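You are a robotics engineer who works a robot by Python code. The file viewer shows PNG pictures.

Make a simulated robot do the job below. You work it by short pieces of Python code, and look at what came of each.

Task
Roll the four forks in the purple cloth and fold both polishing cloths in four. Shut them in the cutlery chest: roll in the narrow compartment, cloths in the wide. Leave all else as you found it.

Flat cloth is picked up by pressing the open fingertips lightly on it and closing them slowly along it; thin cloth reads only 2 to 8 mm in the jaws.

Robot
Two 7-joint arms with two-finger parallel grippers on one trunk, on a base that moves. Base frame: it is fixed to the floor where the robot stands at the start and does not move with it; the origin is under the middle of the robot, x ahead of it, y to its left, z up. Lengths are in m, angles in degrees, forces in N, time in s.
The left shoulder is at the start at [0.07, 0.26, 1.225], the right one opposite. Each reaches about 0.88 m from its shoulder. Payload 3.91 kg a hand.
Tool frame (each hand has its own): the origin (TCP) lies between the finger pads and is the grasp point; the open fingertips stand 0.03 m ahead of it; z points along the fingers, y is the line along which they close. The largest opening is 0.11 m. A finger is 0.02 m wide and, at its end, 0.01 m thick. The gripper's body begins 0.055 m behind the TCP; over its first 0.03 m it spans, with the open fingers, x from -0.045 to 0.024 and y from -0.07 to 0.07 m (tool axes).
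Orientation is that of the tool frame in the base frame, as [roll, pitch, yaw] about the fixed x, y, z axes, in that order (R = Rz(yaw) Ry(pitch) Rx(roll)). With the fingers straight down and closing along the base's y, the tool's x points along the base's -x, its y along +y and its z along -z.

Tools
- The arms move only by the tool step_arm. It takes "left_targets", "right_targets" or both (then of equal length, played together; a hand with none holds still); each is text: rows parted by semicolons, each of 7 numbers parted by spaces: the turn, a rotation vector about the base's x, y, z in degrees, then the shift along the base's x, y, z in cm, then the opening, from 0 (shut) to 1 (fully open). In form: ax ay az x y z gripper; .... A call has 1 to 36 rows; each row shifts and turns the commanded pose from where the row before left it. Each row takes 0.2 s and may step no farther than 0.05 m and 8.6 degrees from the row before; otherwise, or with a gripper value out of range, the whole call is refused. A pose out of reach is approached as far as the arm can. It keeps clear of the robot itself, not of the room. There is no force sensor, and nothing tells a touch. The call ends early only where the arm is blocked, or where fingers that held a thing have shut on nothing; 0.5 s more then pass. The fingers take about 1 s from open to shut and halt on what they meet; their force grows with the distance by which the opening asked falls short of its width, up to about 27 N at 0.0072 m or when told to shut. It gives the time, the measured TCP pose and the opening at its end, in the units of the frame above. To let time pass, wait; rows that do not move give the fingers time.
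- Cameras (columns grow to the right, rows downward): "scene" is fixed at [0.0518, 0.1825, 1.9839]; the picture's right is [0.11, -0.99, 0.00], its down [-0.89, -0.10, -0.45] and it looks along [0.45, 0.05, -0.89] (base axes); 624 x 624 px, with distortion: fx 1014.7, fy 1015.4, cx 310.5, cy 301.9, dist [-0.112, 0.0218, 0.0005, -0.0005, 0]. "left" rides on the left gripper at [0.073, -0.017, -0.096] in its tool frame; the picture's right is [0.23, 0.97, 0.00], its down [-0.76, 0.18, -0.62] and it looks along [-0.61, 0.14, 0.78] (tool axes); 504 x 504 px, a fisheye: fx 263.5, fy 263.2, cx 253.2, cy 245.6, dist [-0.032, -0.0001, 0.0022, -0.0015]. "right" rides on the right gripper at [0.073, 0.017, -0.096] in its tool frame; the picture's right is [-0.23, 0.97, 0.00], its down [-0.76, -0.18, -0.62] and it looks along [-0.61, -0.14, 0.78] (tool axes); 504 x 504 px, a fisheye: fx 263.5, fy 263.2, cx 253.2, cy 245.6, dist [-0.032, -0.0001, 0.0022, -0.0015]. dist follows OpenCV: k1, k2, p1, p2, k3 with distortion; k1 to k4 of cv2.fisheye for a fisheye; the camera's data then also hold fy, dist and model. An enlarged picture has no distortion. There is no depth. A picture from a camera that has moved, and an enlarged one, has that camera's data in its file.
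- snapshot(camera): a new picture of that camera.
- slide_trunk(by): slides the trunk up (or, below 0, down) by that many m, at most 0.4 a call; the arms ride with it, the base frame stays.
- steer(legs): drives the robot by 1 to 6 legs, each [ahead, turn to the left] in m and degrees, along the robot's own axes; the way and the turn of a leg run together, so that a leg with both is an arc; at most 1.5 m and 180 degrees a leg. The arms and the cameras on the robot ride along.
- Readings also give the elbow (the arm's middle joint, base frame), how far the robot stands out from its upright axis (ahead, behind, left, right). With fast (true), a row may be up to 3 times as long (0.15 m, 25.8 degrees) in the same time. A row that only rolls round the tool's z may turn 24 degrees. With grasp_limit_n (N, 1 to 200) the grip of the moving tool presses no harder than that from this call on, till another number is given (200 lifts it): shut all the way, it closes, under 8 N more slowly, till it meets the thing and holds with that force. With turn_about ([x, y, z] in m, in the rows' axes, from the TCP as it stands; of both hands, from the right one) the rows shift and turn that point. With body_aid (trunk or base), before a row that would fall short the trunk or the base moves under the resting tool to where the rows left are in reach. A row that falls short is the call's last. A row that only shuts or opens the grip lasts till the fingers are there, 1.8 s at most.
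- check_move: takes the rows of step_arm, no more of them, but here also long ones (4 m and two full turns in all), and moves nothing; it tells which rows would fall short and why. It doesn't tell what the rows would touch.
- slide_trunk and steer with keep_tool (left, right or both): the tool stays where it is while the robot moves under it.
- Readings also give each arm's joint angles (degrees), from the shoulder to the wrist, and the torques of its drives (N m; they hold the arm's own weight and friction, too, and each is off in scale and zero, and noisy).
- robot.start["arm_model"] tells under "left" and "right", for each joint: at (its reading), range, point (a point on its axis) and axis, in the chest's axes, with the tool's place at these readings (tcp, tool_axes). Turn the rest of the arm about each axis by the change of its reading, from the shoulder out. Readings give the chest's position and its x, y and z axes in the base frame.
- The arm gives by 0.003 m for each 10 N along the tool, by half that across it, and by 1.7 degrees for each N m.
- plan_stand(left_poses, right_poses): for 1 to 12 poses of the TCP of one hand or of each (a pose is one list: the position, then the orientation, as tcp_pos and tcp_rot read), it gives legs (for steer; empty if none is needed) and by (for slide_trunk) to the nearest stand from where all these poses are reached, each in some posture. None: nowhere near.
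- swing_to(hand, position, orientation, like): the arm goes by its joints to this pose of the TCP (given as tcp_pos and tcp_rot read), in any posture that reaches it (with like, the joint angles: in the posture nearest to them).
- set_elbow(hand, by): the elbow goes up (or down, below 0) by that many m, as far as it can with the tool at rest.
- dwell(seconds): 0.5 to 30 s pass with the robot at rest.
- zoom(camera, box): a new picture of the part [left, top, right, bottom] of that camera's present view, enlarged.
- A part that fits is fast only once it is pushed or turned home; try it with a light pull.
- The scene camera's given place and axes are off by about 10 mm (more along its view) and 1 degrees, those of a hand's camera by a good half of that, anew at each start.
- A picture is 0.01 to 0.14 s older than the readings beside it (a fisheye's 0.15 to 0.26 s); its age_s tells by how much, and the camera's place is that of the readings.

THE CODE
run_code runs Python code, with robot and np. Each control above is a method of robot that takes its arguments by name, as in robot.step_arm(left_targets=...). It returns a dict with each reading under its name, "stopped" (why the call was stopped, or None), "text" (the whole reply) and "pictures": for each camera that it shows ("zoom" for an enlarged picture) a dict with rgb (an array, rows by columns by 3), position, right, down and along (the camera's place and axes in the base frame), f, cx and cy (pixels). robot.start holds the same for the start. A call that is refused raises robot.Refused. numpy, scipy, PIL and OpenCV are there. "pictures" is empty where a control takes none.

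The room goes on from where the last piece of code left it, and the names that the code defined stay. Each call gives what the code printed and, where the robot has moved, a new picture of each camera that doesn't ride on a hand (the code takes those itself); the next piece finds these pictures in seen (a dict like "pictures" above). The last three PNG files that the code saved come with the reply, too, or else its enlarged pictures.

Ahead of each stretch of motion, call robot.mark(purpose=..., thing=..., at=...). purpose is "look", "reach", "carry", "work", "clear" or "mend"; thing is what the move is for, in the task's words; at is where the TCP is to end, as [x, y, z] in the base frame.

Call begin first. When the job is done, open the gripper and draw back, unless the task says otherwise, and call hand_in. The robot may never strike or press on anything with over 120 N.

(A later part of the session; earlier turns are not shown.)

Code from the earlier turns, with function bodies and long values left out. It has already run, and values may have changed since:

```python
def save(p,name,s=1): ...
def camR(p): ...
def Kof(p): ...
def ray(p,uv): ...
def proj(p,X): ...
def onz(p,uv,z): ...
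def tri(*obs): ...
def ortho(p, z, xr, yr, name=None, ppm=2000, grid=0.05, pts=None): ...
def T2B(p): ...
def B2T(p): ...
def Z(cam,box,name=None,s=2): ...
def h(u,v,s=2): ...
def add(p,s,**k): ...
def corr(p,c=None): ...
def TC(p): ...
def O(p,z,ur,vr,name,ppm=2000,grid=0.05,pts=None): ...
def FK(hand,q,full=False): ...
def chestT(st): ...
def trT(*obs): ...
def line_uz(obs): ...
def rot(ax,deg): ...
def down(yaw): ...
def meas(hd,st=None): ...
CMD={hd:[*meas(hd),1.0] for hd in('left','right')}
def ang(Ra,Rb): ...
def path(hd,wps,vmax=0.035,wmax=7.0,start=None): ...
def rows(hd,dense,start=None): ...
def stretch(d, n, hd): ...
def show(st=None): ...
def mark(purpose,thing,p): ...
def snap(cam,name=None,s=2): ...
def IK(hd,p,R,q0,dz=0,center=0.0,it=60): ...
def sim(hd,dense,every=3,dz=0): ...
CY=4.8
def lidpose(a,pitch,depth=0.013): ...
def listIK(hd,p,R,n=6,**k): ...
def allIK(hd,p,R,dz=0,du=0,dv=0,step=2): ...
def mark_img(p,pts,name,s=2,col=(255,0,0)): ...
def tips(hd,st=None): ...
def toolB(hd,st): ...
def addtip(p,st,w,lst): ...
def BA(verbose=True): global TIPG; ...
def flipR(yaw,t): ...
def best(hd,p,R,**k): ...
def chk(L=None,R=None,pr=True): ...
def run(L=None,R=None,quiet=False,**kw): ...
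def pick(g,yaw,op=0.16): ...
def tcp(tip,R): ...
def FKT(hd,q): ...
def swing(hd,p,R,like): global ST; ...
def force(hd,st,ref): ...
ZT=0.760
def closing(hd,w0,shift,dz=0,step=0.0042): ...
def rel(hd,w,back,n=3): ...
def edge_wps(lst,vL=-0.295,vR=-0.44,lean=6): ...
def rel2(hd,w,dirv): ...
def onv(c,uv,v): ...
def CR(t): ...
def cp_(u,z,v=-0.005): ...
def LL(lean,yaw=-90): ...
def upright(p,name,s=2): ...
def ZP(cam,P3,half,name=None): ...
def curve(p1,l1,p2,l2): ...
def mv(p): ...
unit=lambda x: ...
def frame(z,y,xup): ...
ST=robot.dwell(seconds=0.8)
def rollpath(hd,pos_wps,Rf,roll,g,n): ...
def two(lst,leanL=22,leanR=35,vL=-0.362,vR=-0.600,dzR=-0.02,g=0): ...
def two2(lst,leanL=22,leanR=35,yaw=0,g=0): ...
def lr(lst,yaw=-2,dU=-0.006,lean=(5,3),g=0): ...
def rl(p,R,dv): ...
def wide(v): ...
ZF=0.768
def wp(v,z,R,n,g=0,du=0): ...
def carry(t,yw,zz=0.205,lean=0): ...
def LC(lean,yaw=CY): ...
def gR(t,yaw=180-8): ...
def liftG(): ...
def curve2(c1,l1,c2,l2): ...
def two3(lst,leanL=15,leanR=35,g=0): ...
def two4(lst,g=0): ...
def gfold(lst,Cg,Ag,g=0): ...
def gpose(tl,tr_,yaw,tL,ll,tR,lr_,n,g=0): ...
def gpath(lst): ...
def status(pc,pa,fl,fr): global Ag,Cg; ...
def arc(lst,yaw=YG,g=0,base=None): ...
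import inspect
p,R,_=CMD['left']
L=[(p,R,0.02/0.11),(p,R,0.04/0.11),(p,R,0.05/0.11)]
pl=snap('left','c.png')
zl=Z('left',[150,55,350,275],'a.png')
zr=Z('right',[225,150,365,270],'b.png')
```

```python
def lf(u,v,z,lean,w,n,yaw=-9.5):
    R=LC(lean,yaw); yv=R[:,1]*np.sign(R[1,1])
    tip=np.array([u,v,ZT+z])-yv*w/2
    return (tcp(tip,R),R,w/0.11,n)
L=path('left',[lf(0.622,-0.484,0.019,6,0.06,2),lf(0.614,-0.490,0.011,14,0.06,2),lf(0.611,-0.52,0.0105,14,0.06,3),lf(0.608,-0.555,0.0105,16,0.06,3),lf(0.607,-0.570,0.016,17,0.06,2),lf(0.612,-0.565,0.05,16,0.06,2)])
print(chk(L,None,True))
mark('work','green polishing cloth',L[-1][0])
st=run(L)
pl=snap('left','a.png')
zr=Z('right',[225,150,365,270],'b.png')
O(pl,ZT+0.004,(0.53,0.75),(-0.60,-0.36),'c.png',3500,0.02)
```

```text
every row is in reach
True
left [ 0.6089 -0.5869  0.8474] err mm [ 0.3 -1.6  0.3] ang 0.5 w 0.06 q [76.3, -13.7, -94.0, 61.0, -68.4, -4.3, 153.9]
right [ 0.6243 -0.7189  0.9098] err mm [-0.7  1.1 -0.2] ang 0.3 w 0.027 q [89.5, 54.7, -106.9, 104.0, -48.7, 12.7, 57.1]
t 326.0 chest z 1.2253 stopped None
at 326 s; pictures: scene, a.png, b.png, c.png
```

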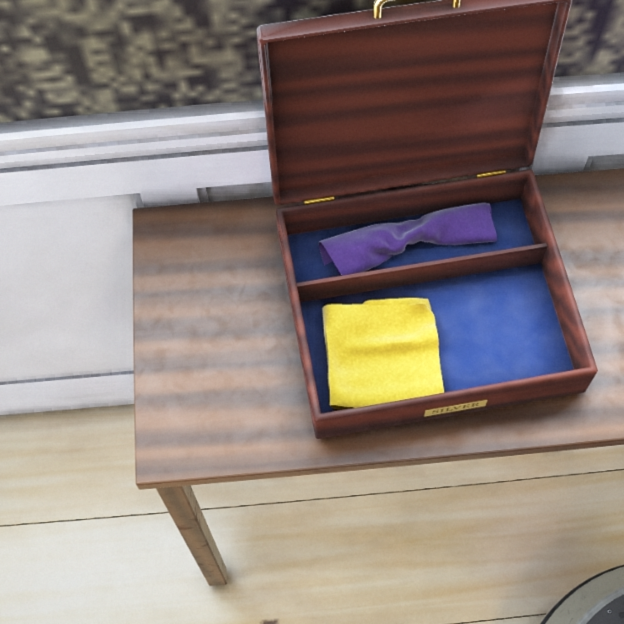

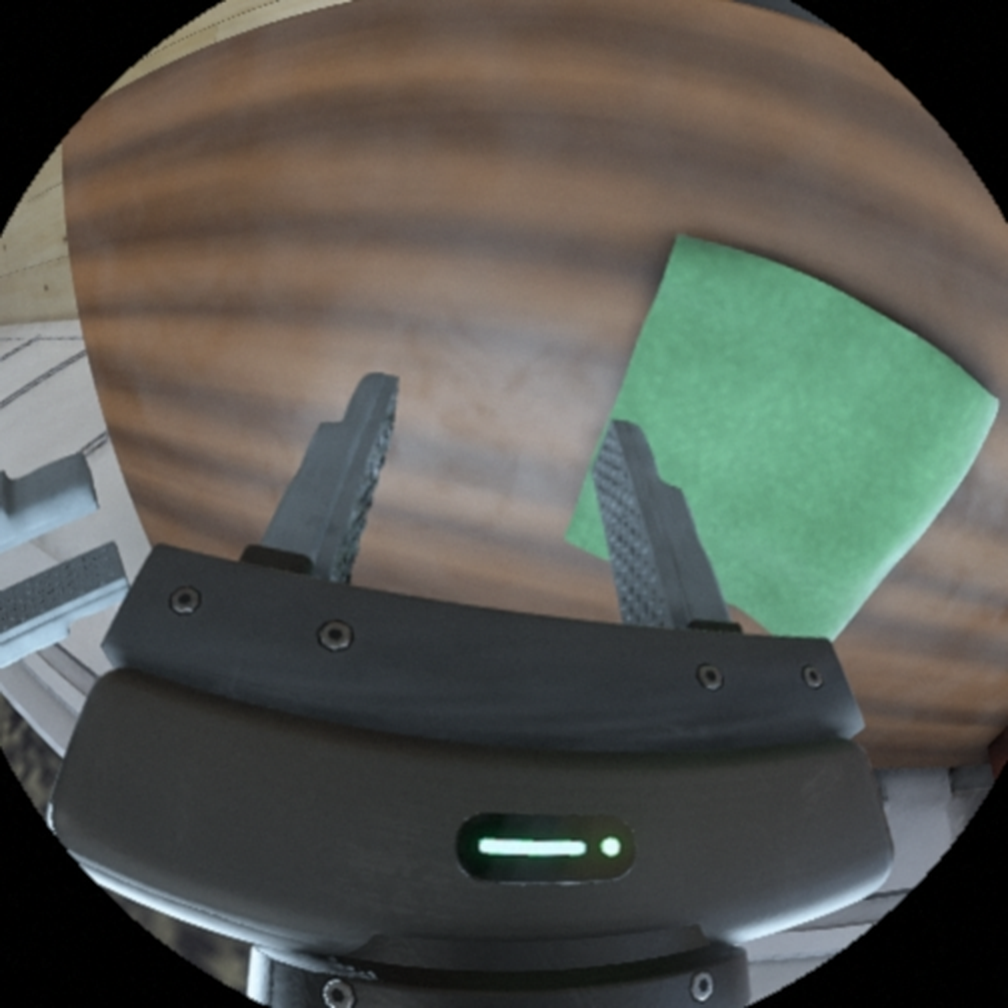

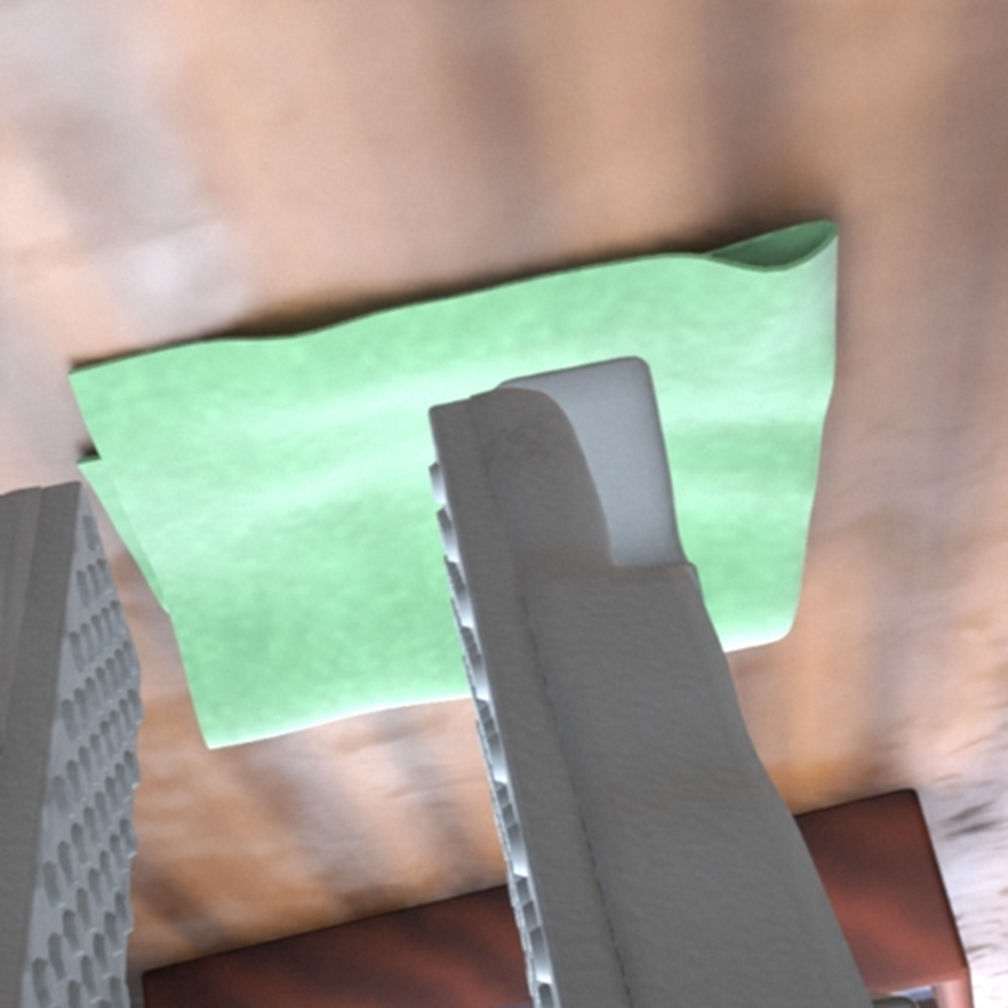

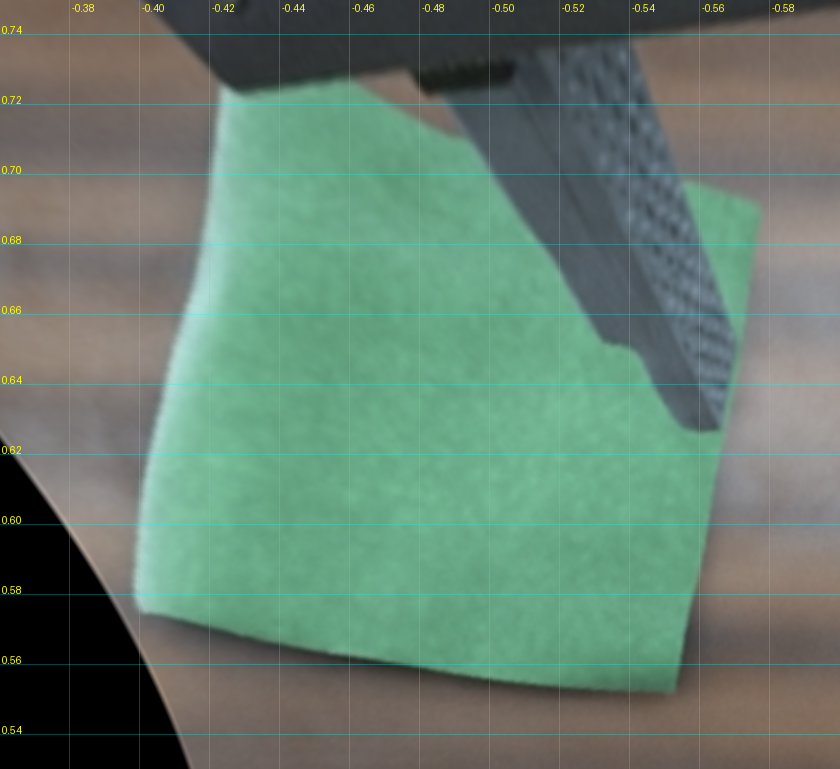

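```python
YS=-10.0
Rs=LC(0,YS); eL=rot('z',YS)@np.array([0,1.,0]); eU=rot('z',YS)@np.array([1.,0,0])
SP=np.array([0.652,-0.413,ZT])
w0=0.036
c=SP-eL*(0.024-w0/2)
L=path('left',[(tcp(c-eL*0.08+[0,0,0.065],LC(8,YS)),LC(8,YS),0.045/0.11,4),(tcp(c+[0,0,0.035],Rs),Rs,w0/0.11,4)])
print(chk(L,None,True))
mark('reach','green polishing cloth',L[-1][0])
st=run(L)
pl=snap('left','a.png')
zr=Z('right',[225,150,365,270],'b.png')
O(pl,ZT+0.006,(0.53,0.77),(-0.60,-0.36),'c.png',3500,0.02)
```

```text
every row is in reach
True
left [ 0.6511 -0.4202  0.8253] err mm [ 0.1 -1.3  0.3] ang 0.5 w 0.035 q [80.3, -0.7, -102.6, 71.5, -75.4, -5.4, 153.6]
right [ 0.6242 -0.7189  0.9098] err mm [-0.8  1.1 -0.2] ang 0.3 w 0.027 q [89.5, 54.7, -106.9, 104.0, -48.7, 12.7, 57.1]
t 328.4 chest z 1.2254 stopped None
at 328 s; pictures: scene, a.png, b.png, c.png
```

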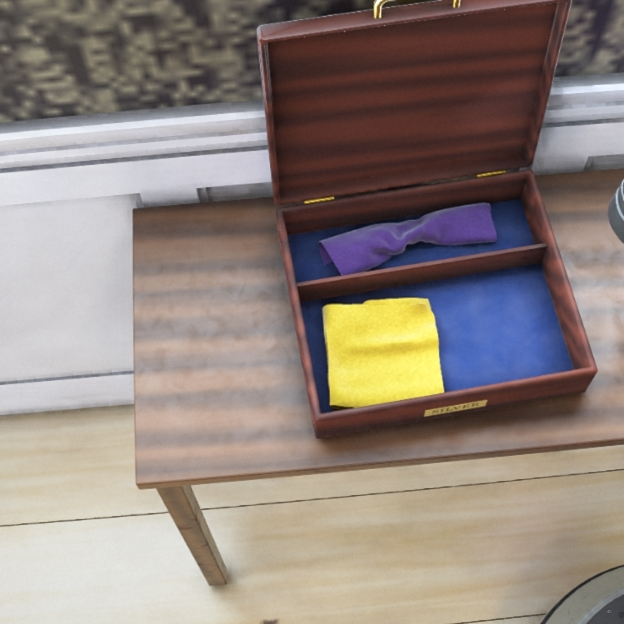

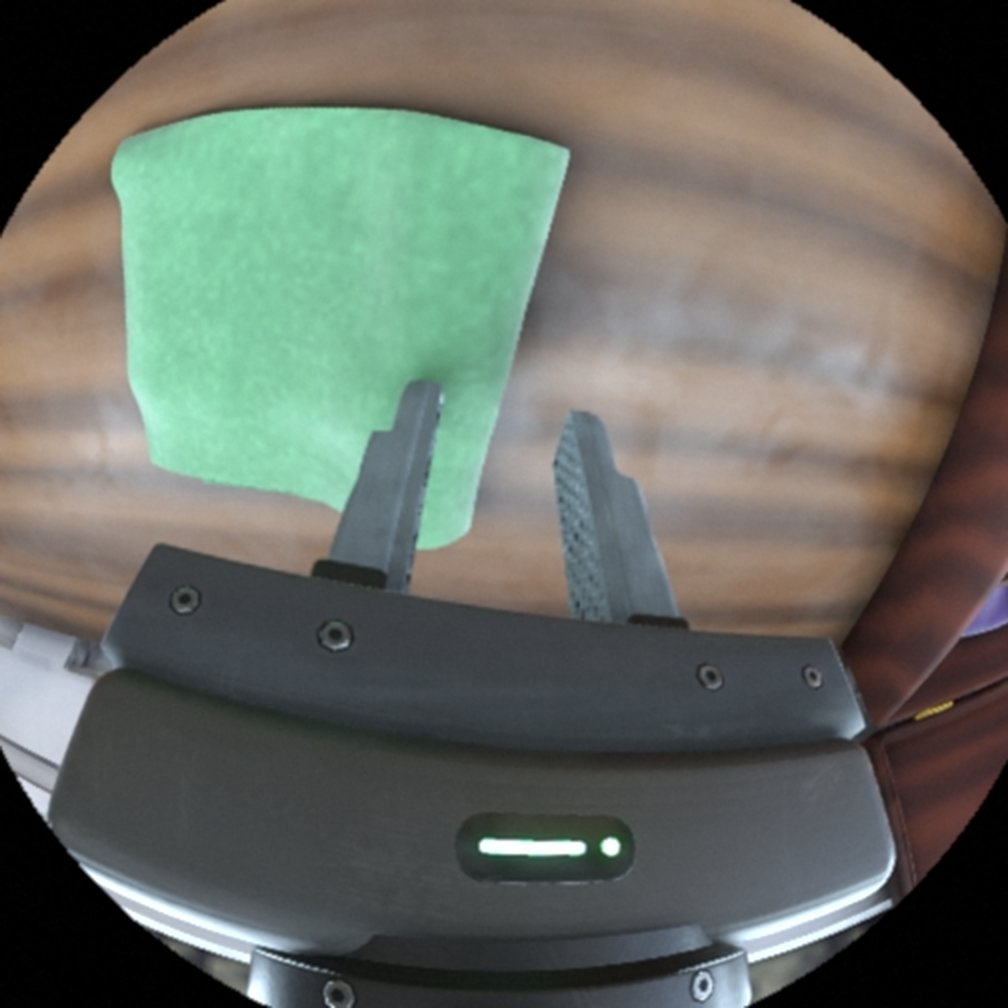

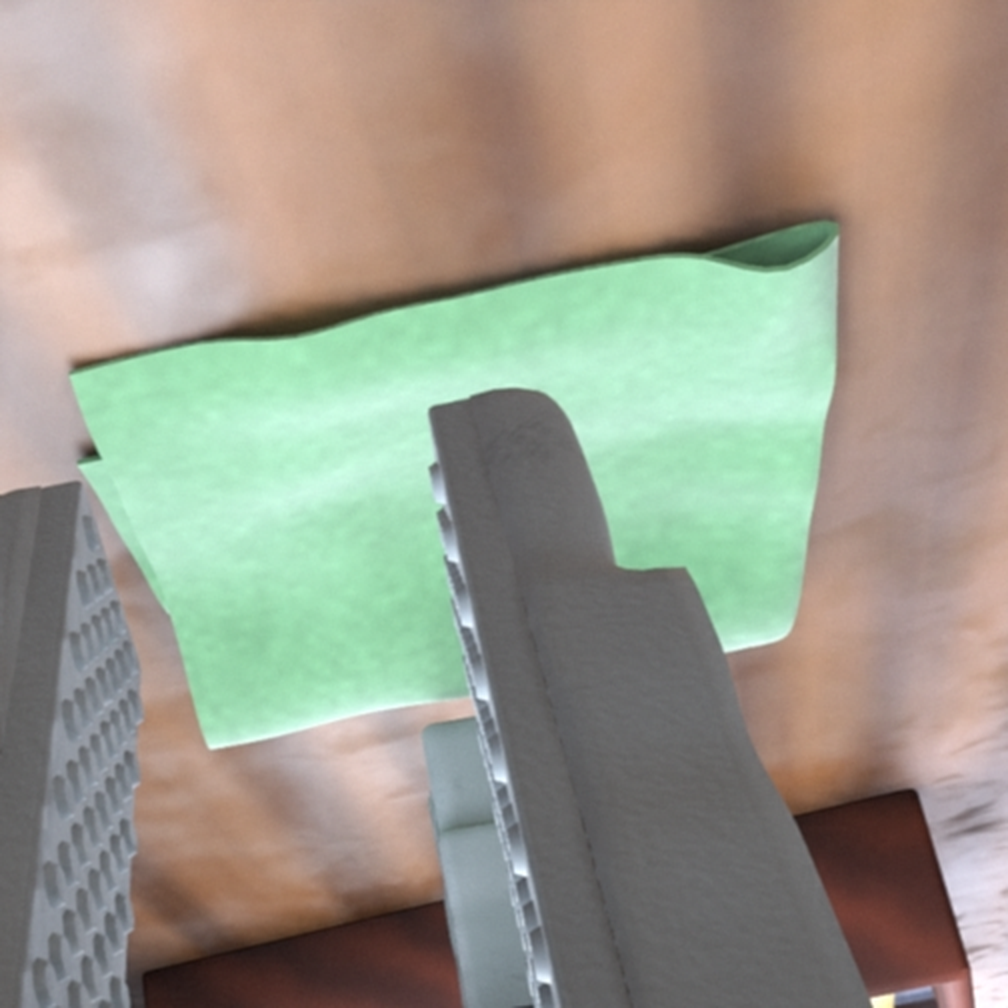

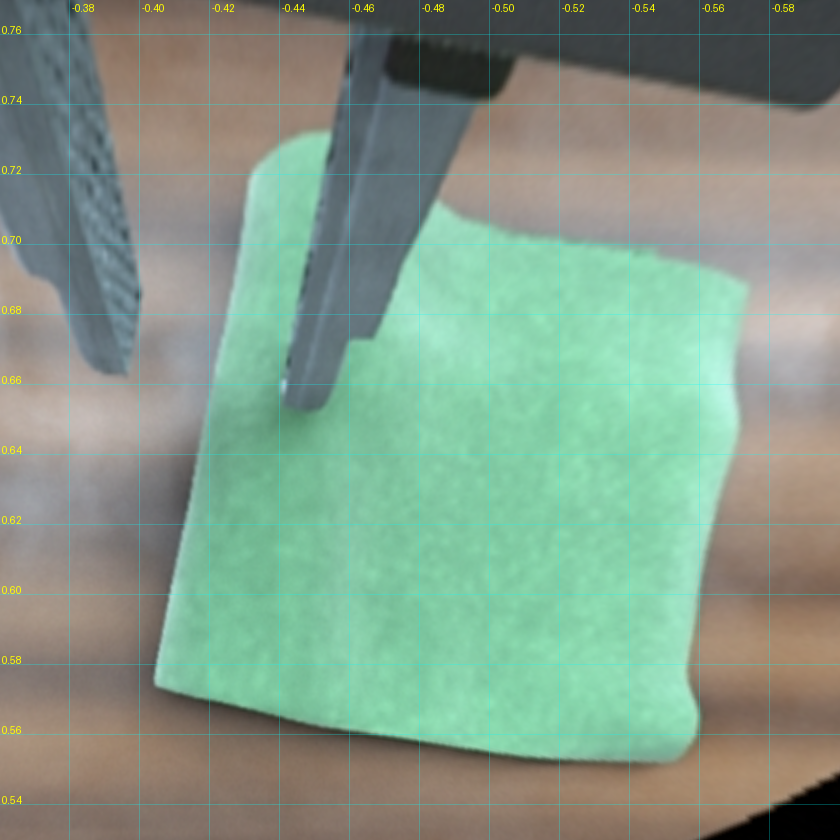

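```python
YS=-10.5
Rs=LC(0,YS); eL=rot('z',YS)@np.array([0,1.,0]); eU=rot('z',YS)@np.array([1.,0,0])
SP=np.array([0.646,-0.4175,ZT]); w0=0.041
c=SP-eL*(0.026-w0/2)
ref=ST
L=path('left',[(tcp(c+[0,0,0.016],Rs),Rs,w0/0.11,2),(tcp(c+[0,0,0.0005],Rs),Rs,w0/0.11,3)])
mark('reach','green polishing cloth',L[-1][0])
st=run(L)
try: print(force('left',st,ref))
except Exception as e: print(e)
pl=snap('left','a.png')
zr=Z('right',[225,150,365,270],'b.png')
O(pl,ZT+0.006,(0.53,0.77),(-0.60,-0.36),'c.png',3500,0.02)
```

```text
left [ 0.6452 -0.4252  0.7943] err mm [ 0.2 -2.3  3.8] ang 0.4 w 0.0408 q [77.0, -1.9, -104.1, 68.3, -72.7, -7.1, 151.2]
right [ 0.6234 -0.719   0.9103] err mm [-1.6  1.   0.3] ang 0.3 w 0.027 q [89.5, 54.7, -106.9, 103.9, -48.7, 12.6, 57.1]
t 329.6 chest z 1.2256 stopped None
[-0.4  0.  10.4]
at 330 s; pictures: scene, a.png, b.png, c.png
```

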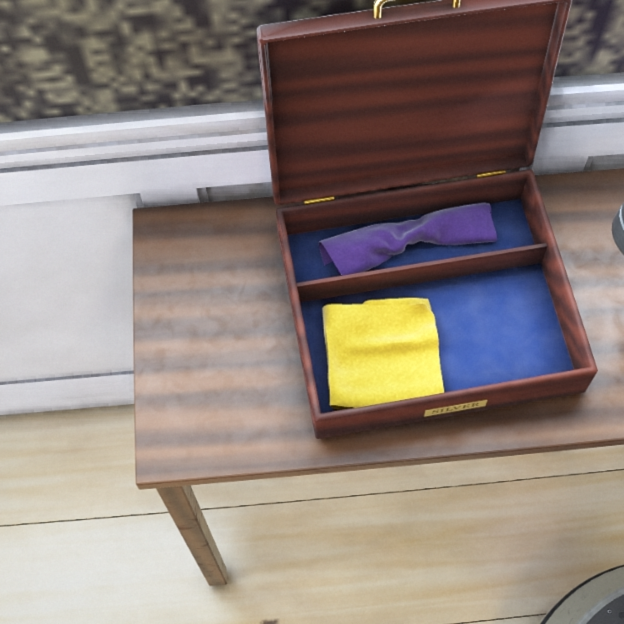

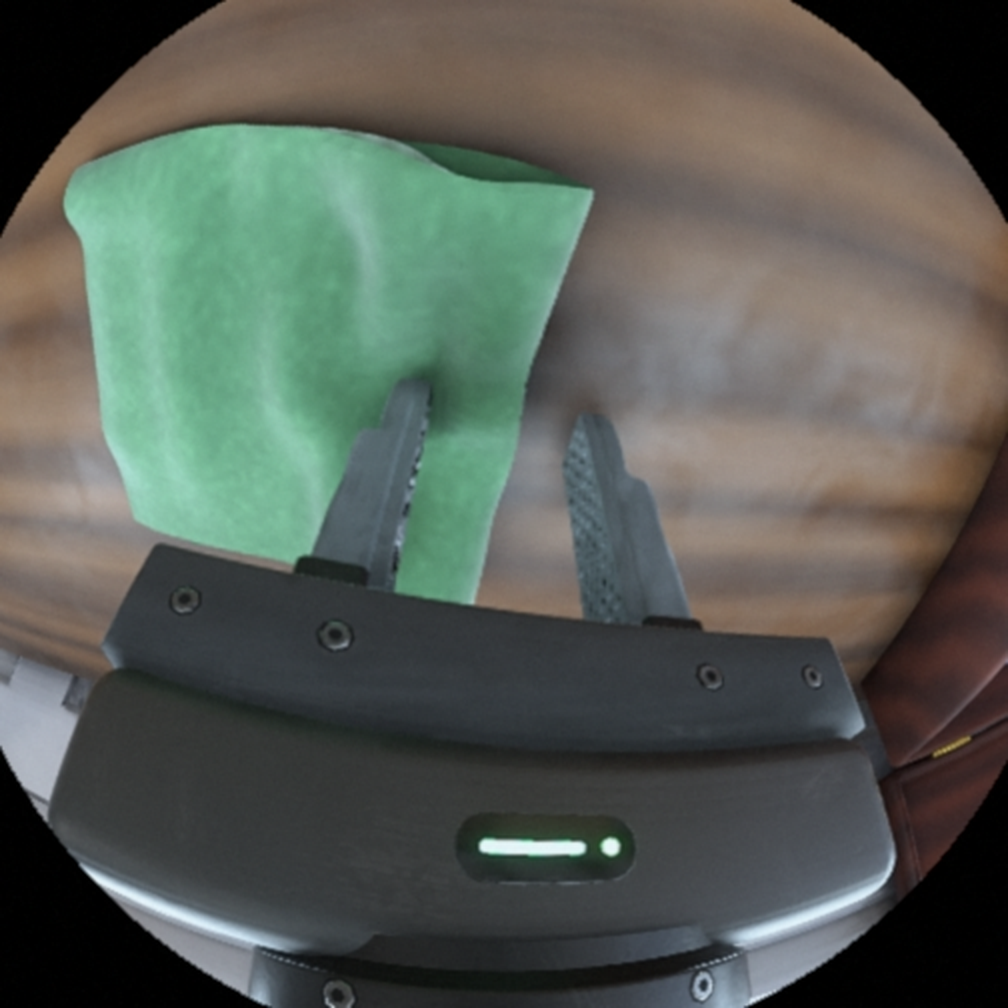

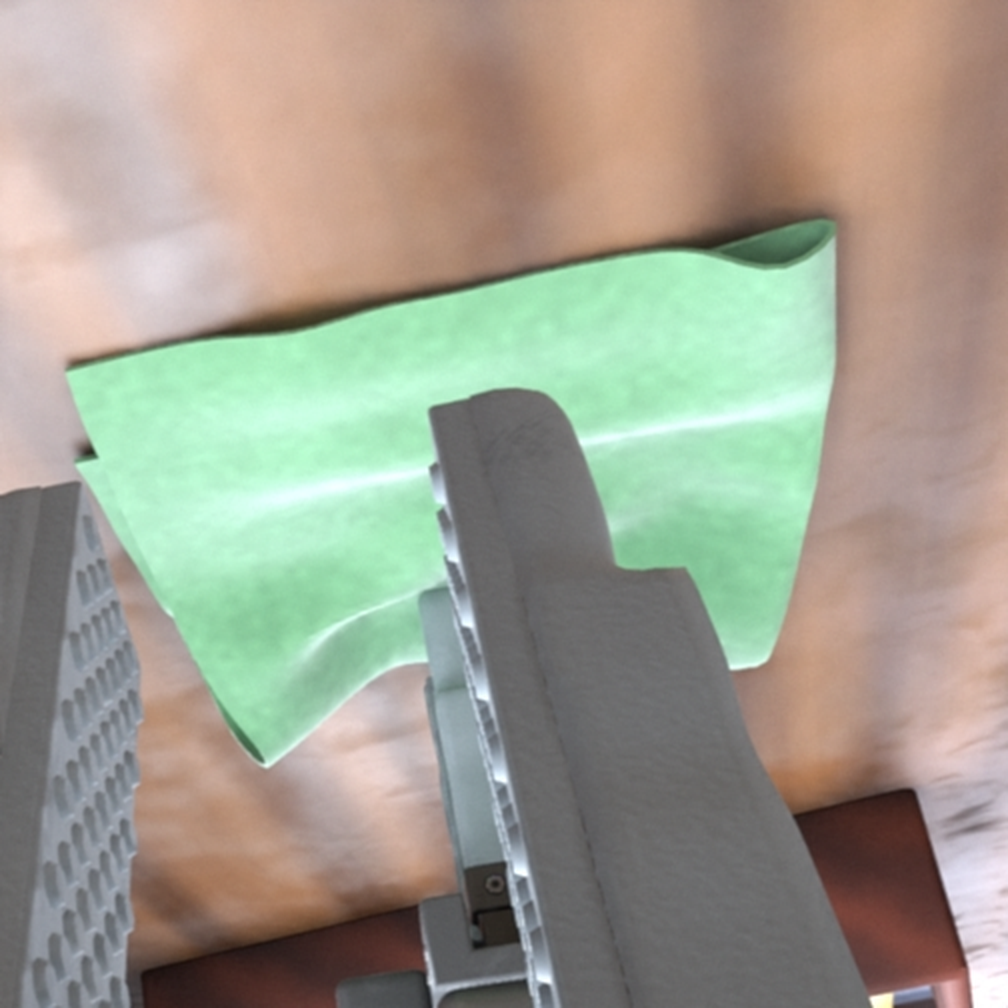

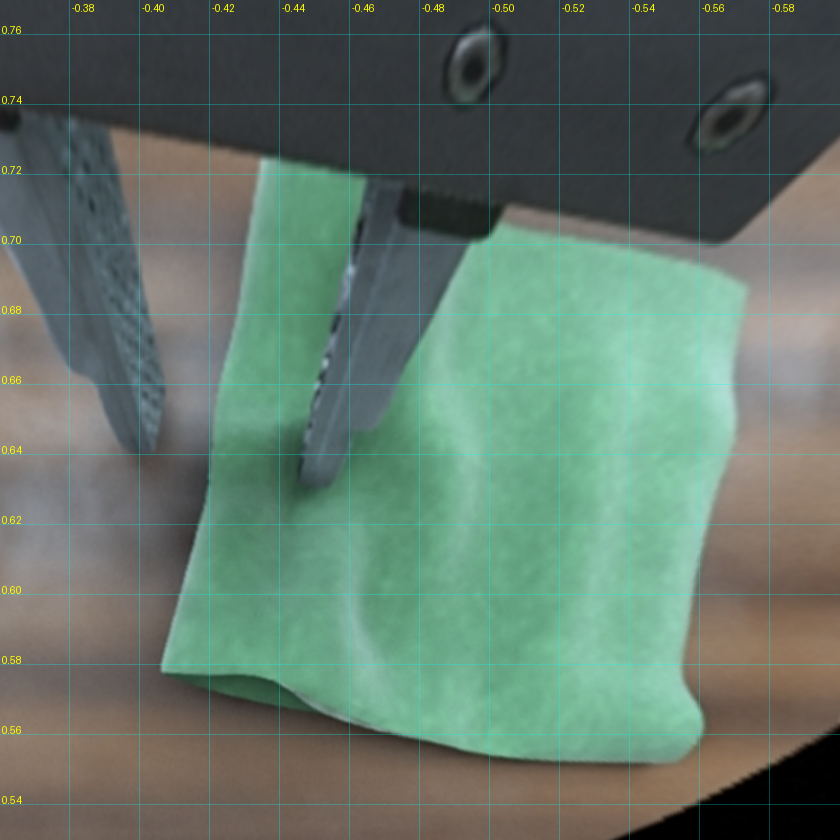

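```python
L=closing('left',w0,-eL*(w0/2-0.005),dz=0.001)
L+= [L[-1]]*2
mark('reach','green polishing cloth',L[-1][0])
st=run(L)
print(force('left',st,ref))
pl=snap('left','a.png')
zr=Z('right',[225,150,365,270],'b.png')
zl=Z('left',[150,55,350,275],'c.png')
```

```text
left [ 0.642  -0.4395  0.7944] err mm [-0.2 -1.4  2.9] ang 0.4 w 0.0035 q [76.7, -4.1, -103.8, 66.5, -73.3, -7.3, 151.9]
right [ 0.6235 -0.7187  0.9103] err mm [-1.5  1.3  0.3] ang 0.4 w 0.027 q [89.5, 54.7, -106.9, 104.0, -48.7, 12.7, 57.1]
t 332.3 chest z 1.2254 stopped None
[1.3 1.4 5. ]
at 332 s; pictures: scene, a.png, b.png, c.png
```

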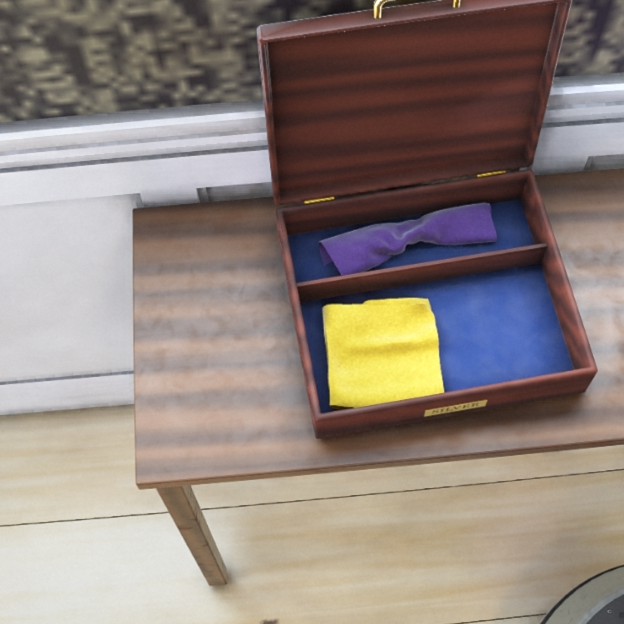

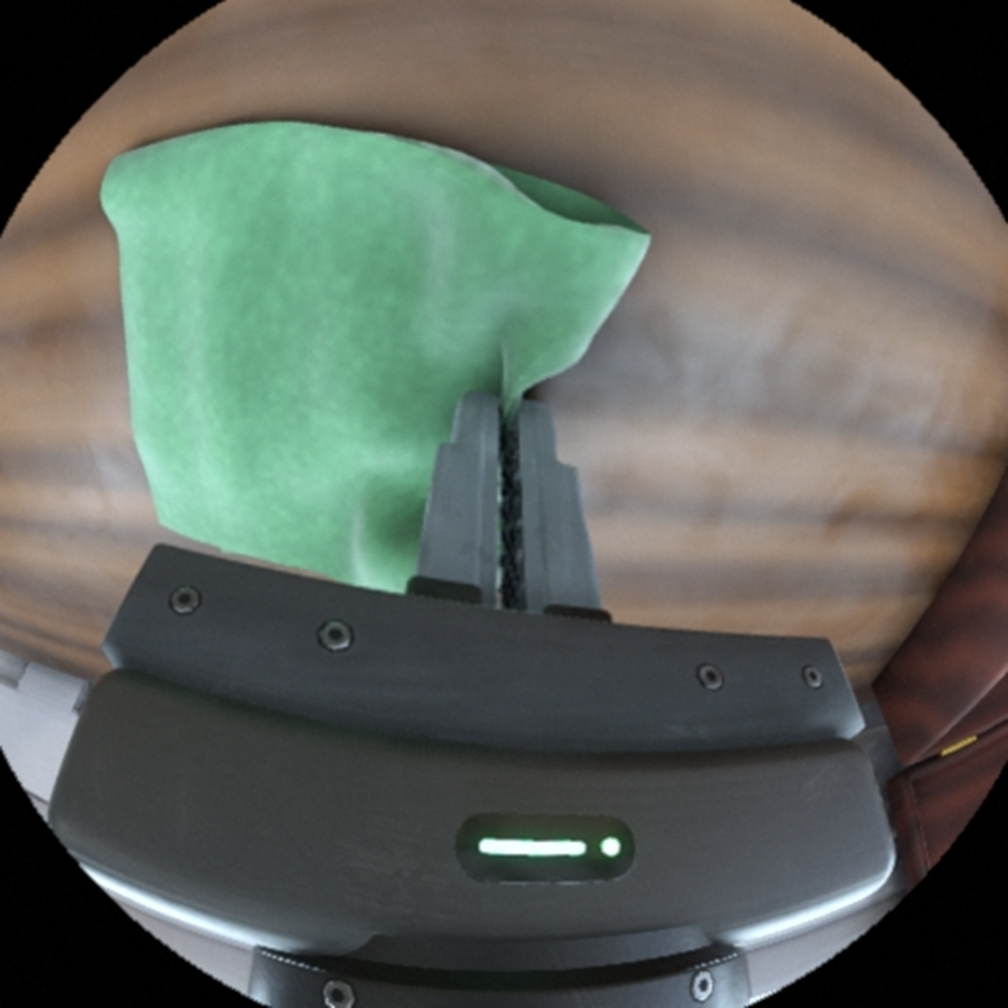

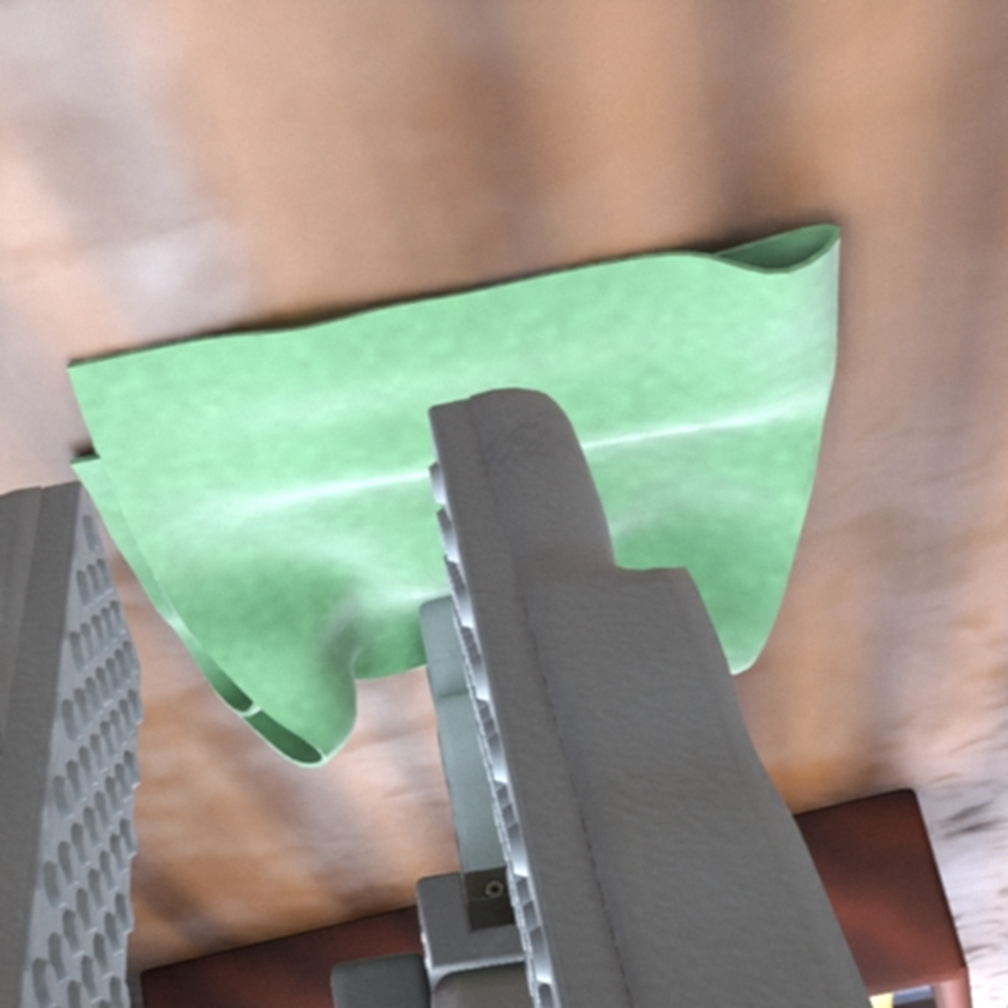

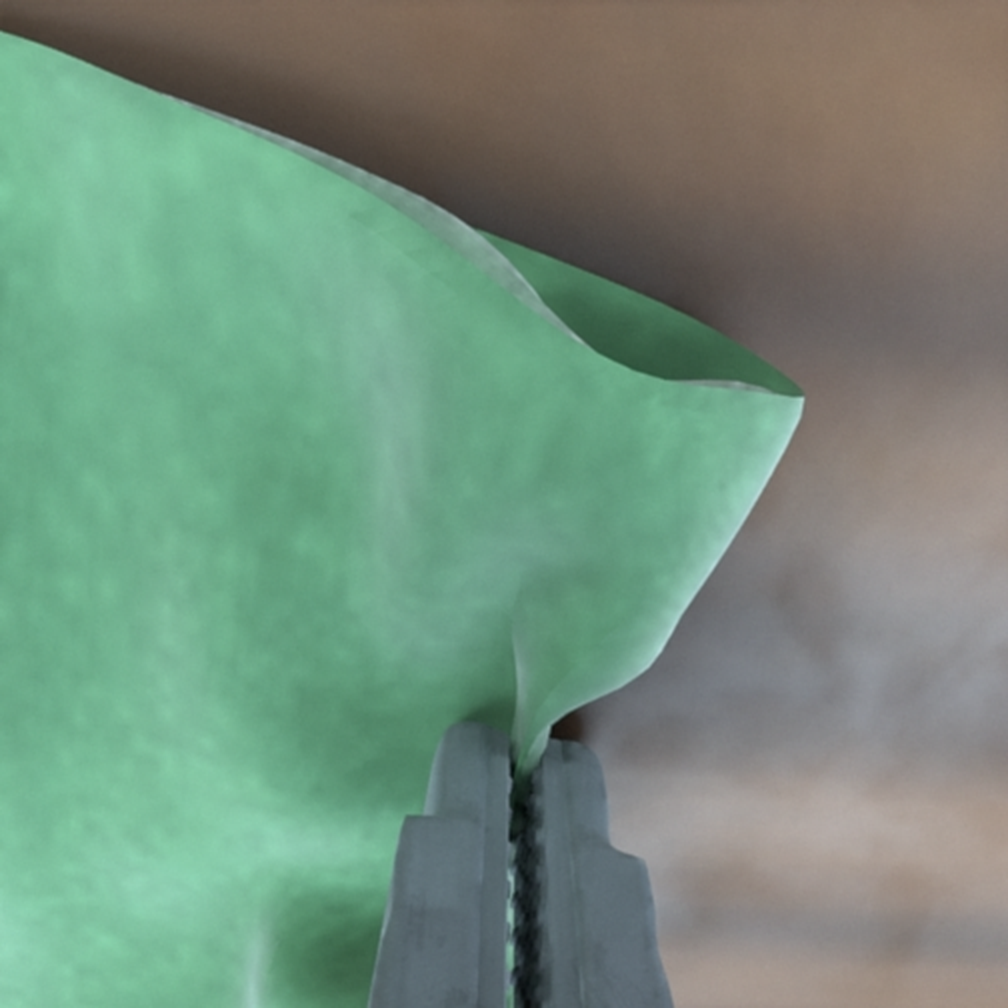

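```python
z0=Z('right',[235,205,295,255],'c.png')
tip0=CMD['left'][0]-[0,0,0.03]
print(tip0)
def tp(u,v,z,lean,yaw,n,g=0):
    R=LC(lean,yaw);return (tcp(np.array([u,v,ZT+z]),R),R,g,n)
L=path('left',[tp(0.643,-0.435,0.02,3,-10,2),tp(0.646,-0.40,0.065,12,-7,4)])
print(chk(L,None,True))
mark('carry','green polishing cloth',wide(-0.04)+[0,0,ZF+0.04])
st=run(L)
pl=snap('left','a.png')
zr=Z('right',[225,160,365,280],'b.png')
```

```text
[ 0.64217305 -0.43814835  0.7615    ]
every row is in reach
True
left [ 0.6473 -0.3958  0.8551] err mm [ 0.5 -2.   0.8] ang 0.4 w 0.0035 q [79.6, 12.2, -95.4, 84.9, -70.7, -4.8, 155.5]
right [ 0.6242 -0.7188  0.9099] err mm [-0.8  1.2 -0.1] ang 0.3 w 0.027 q [89.4, 54.7, -106.9, 103.9, -48.6, 12.6, 57.0]
t 333.8 chest z 1.2262 stopped None
at 334 s; pictures: scene, c.png, a.png, b.png
```

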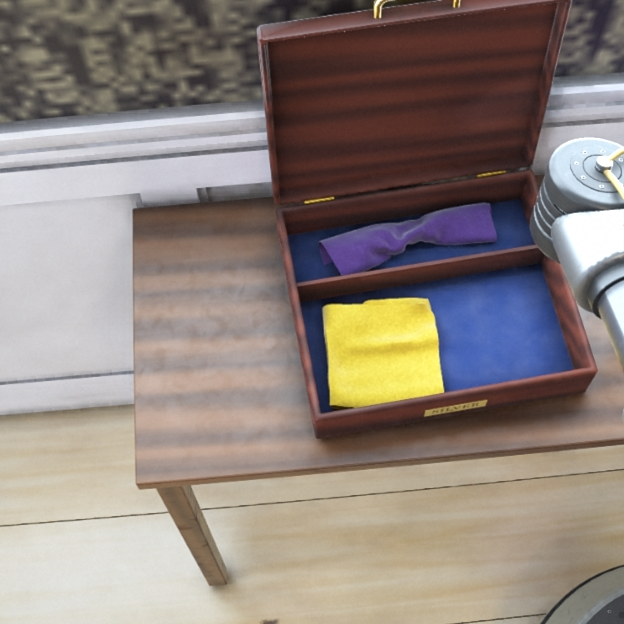

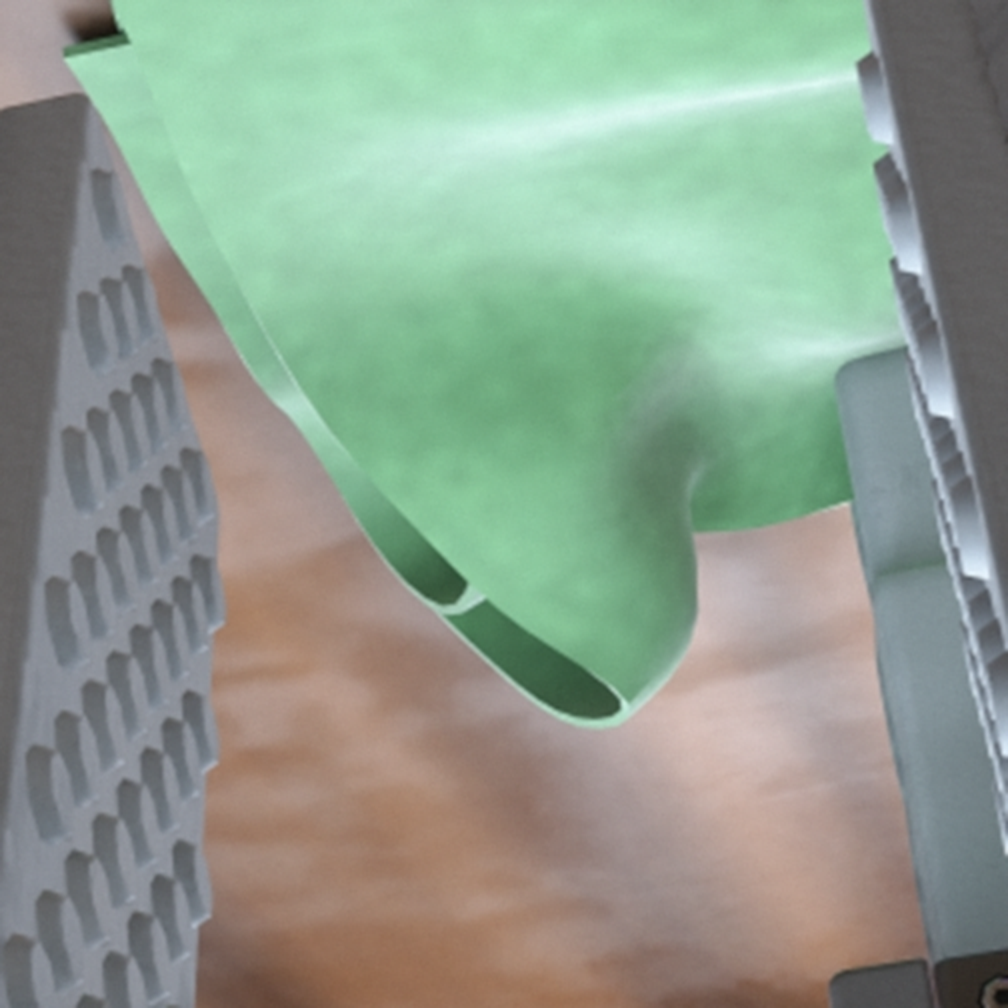

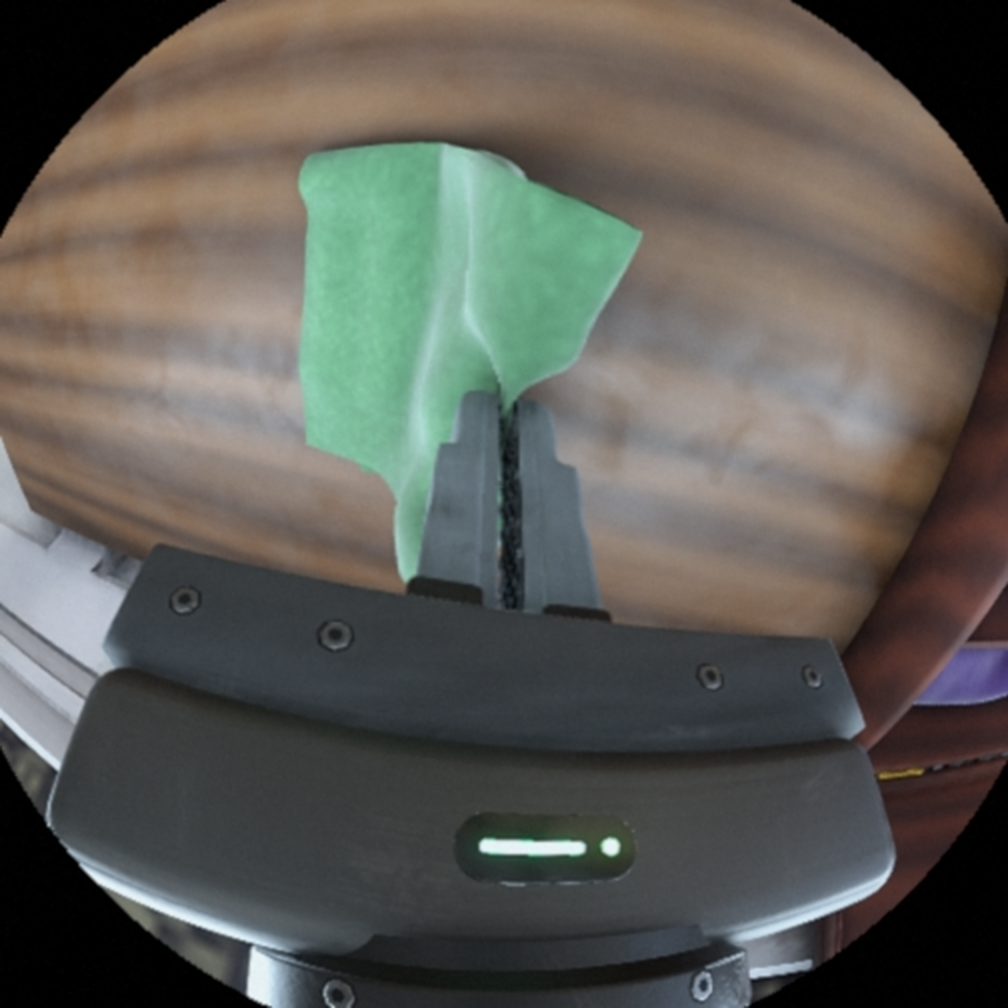

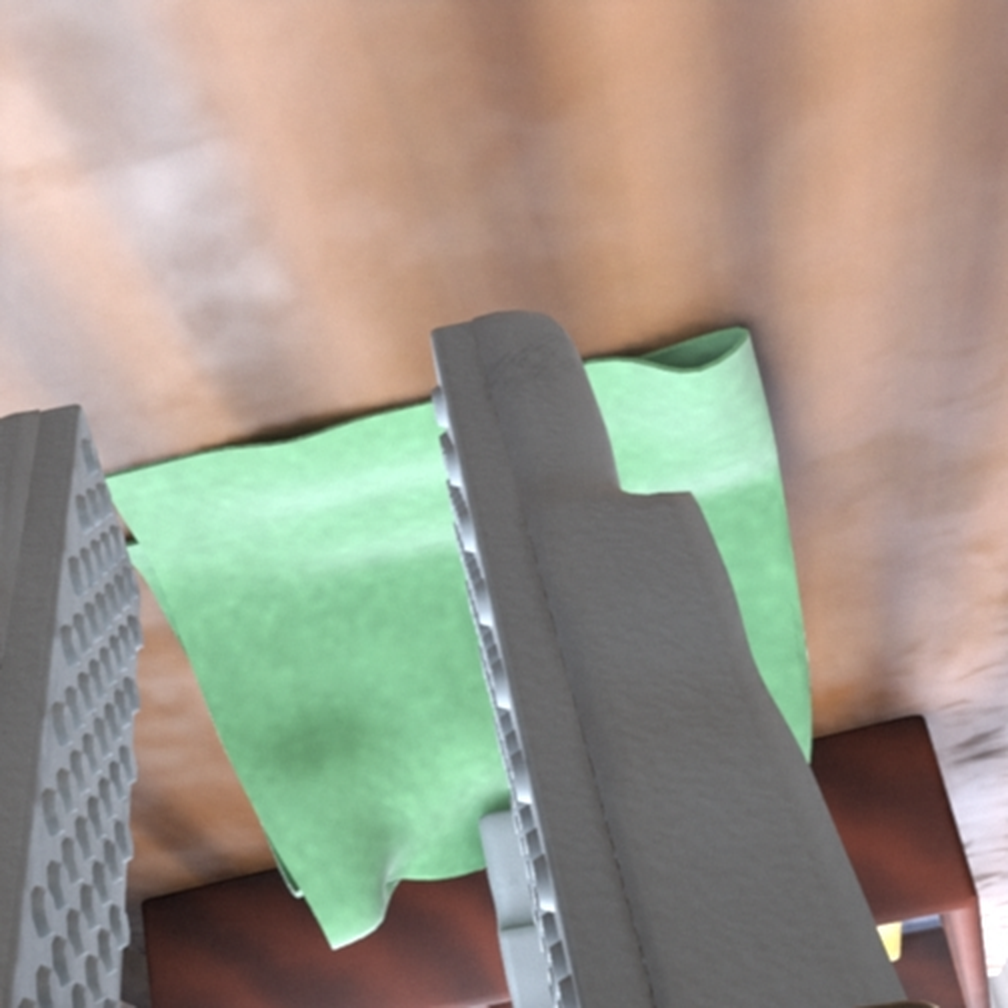

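```python
print(wide(-0.21),wide(-0.14),wide(-0.04))
L=path('left',[tp(0.640,-0.31,0.10,14,-3,4),tp(wide(-0.22)[0],-0.22,0.12,16,2,4),tp(wide(-0.14)[0],-0.14,0.112,18,CY,4)])
full=L+path('left',[wp(-0.085,0.07,LC(22),3),wp(-0.05,0.03,LC(26),3),wp(-0.04,0.012,LC(28),2)],start=L[-1])
print(chk(full,None,True))
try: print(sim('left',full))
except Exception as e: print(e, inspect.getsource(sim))
```

```text
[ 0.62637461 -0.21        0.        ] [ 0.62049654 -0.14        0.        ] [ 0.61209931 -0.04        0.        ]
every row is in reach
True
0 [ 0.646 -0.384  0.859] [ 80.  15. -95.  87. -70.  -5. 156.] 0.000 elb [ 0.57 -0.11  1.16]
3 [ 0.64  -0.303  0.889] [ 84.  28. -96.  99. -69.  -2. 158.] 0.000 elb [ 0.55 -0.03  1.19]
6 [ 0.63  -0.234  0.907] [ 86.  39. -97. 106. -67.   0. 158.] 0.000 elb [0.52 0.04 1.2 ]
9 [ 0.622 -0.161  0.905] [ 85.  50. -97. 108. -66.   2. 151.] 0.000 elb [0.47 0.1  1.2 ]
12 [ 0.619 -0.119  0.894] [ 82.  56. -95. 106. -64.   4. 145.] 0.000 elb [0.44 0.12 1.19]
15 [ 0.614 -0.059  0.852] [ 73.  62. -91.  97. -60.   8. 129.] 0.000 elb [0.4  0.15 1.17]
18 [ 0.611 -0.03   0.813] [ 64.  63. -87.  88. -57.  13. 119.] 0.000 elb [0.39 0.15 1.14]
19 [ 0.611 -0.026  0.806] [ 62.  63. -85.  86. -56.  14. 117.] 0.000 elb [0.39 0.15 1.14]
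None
at 334 s; pictures: scene
```

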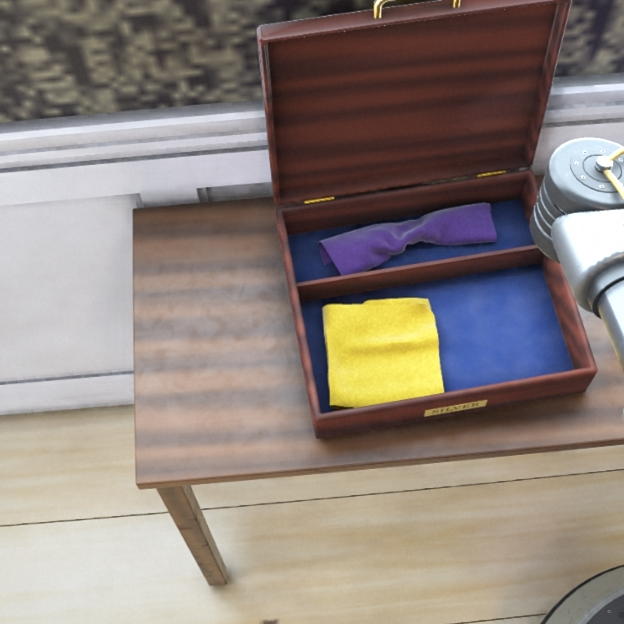

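```python
mark('carry','green polishing cloth',full[-1][0])
st=run(L)
pl=snap('left','a.png')
zr=Z('right',[240,225,350,305],'b.png')
zs=Z('scene',[370,200,624,440],'c.png')
```

```text
left [ 0.6197 -0.1322  0.9004] err mm [-0.  -1.4 -0.1] ang 0.4 w 0.0035 q [80.9, 54.3, -90.9, 106.6, -68.5, 2.1, 147.1]
right [ 0.6242 -0.7189  0.91  ] err mm [-0.8  1.1  0. ] ang 0.3 w 0.027 q [89.6, 54.8, -106.9, 104.0, -48.7, 12.7, 57.1]
t 336.8 chest z 1.225 stopped None
at 337 s; pictures: scene, a.png, b.png, c.png
```

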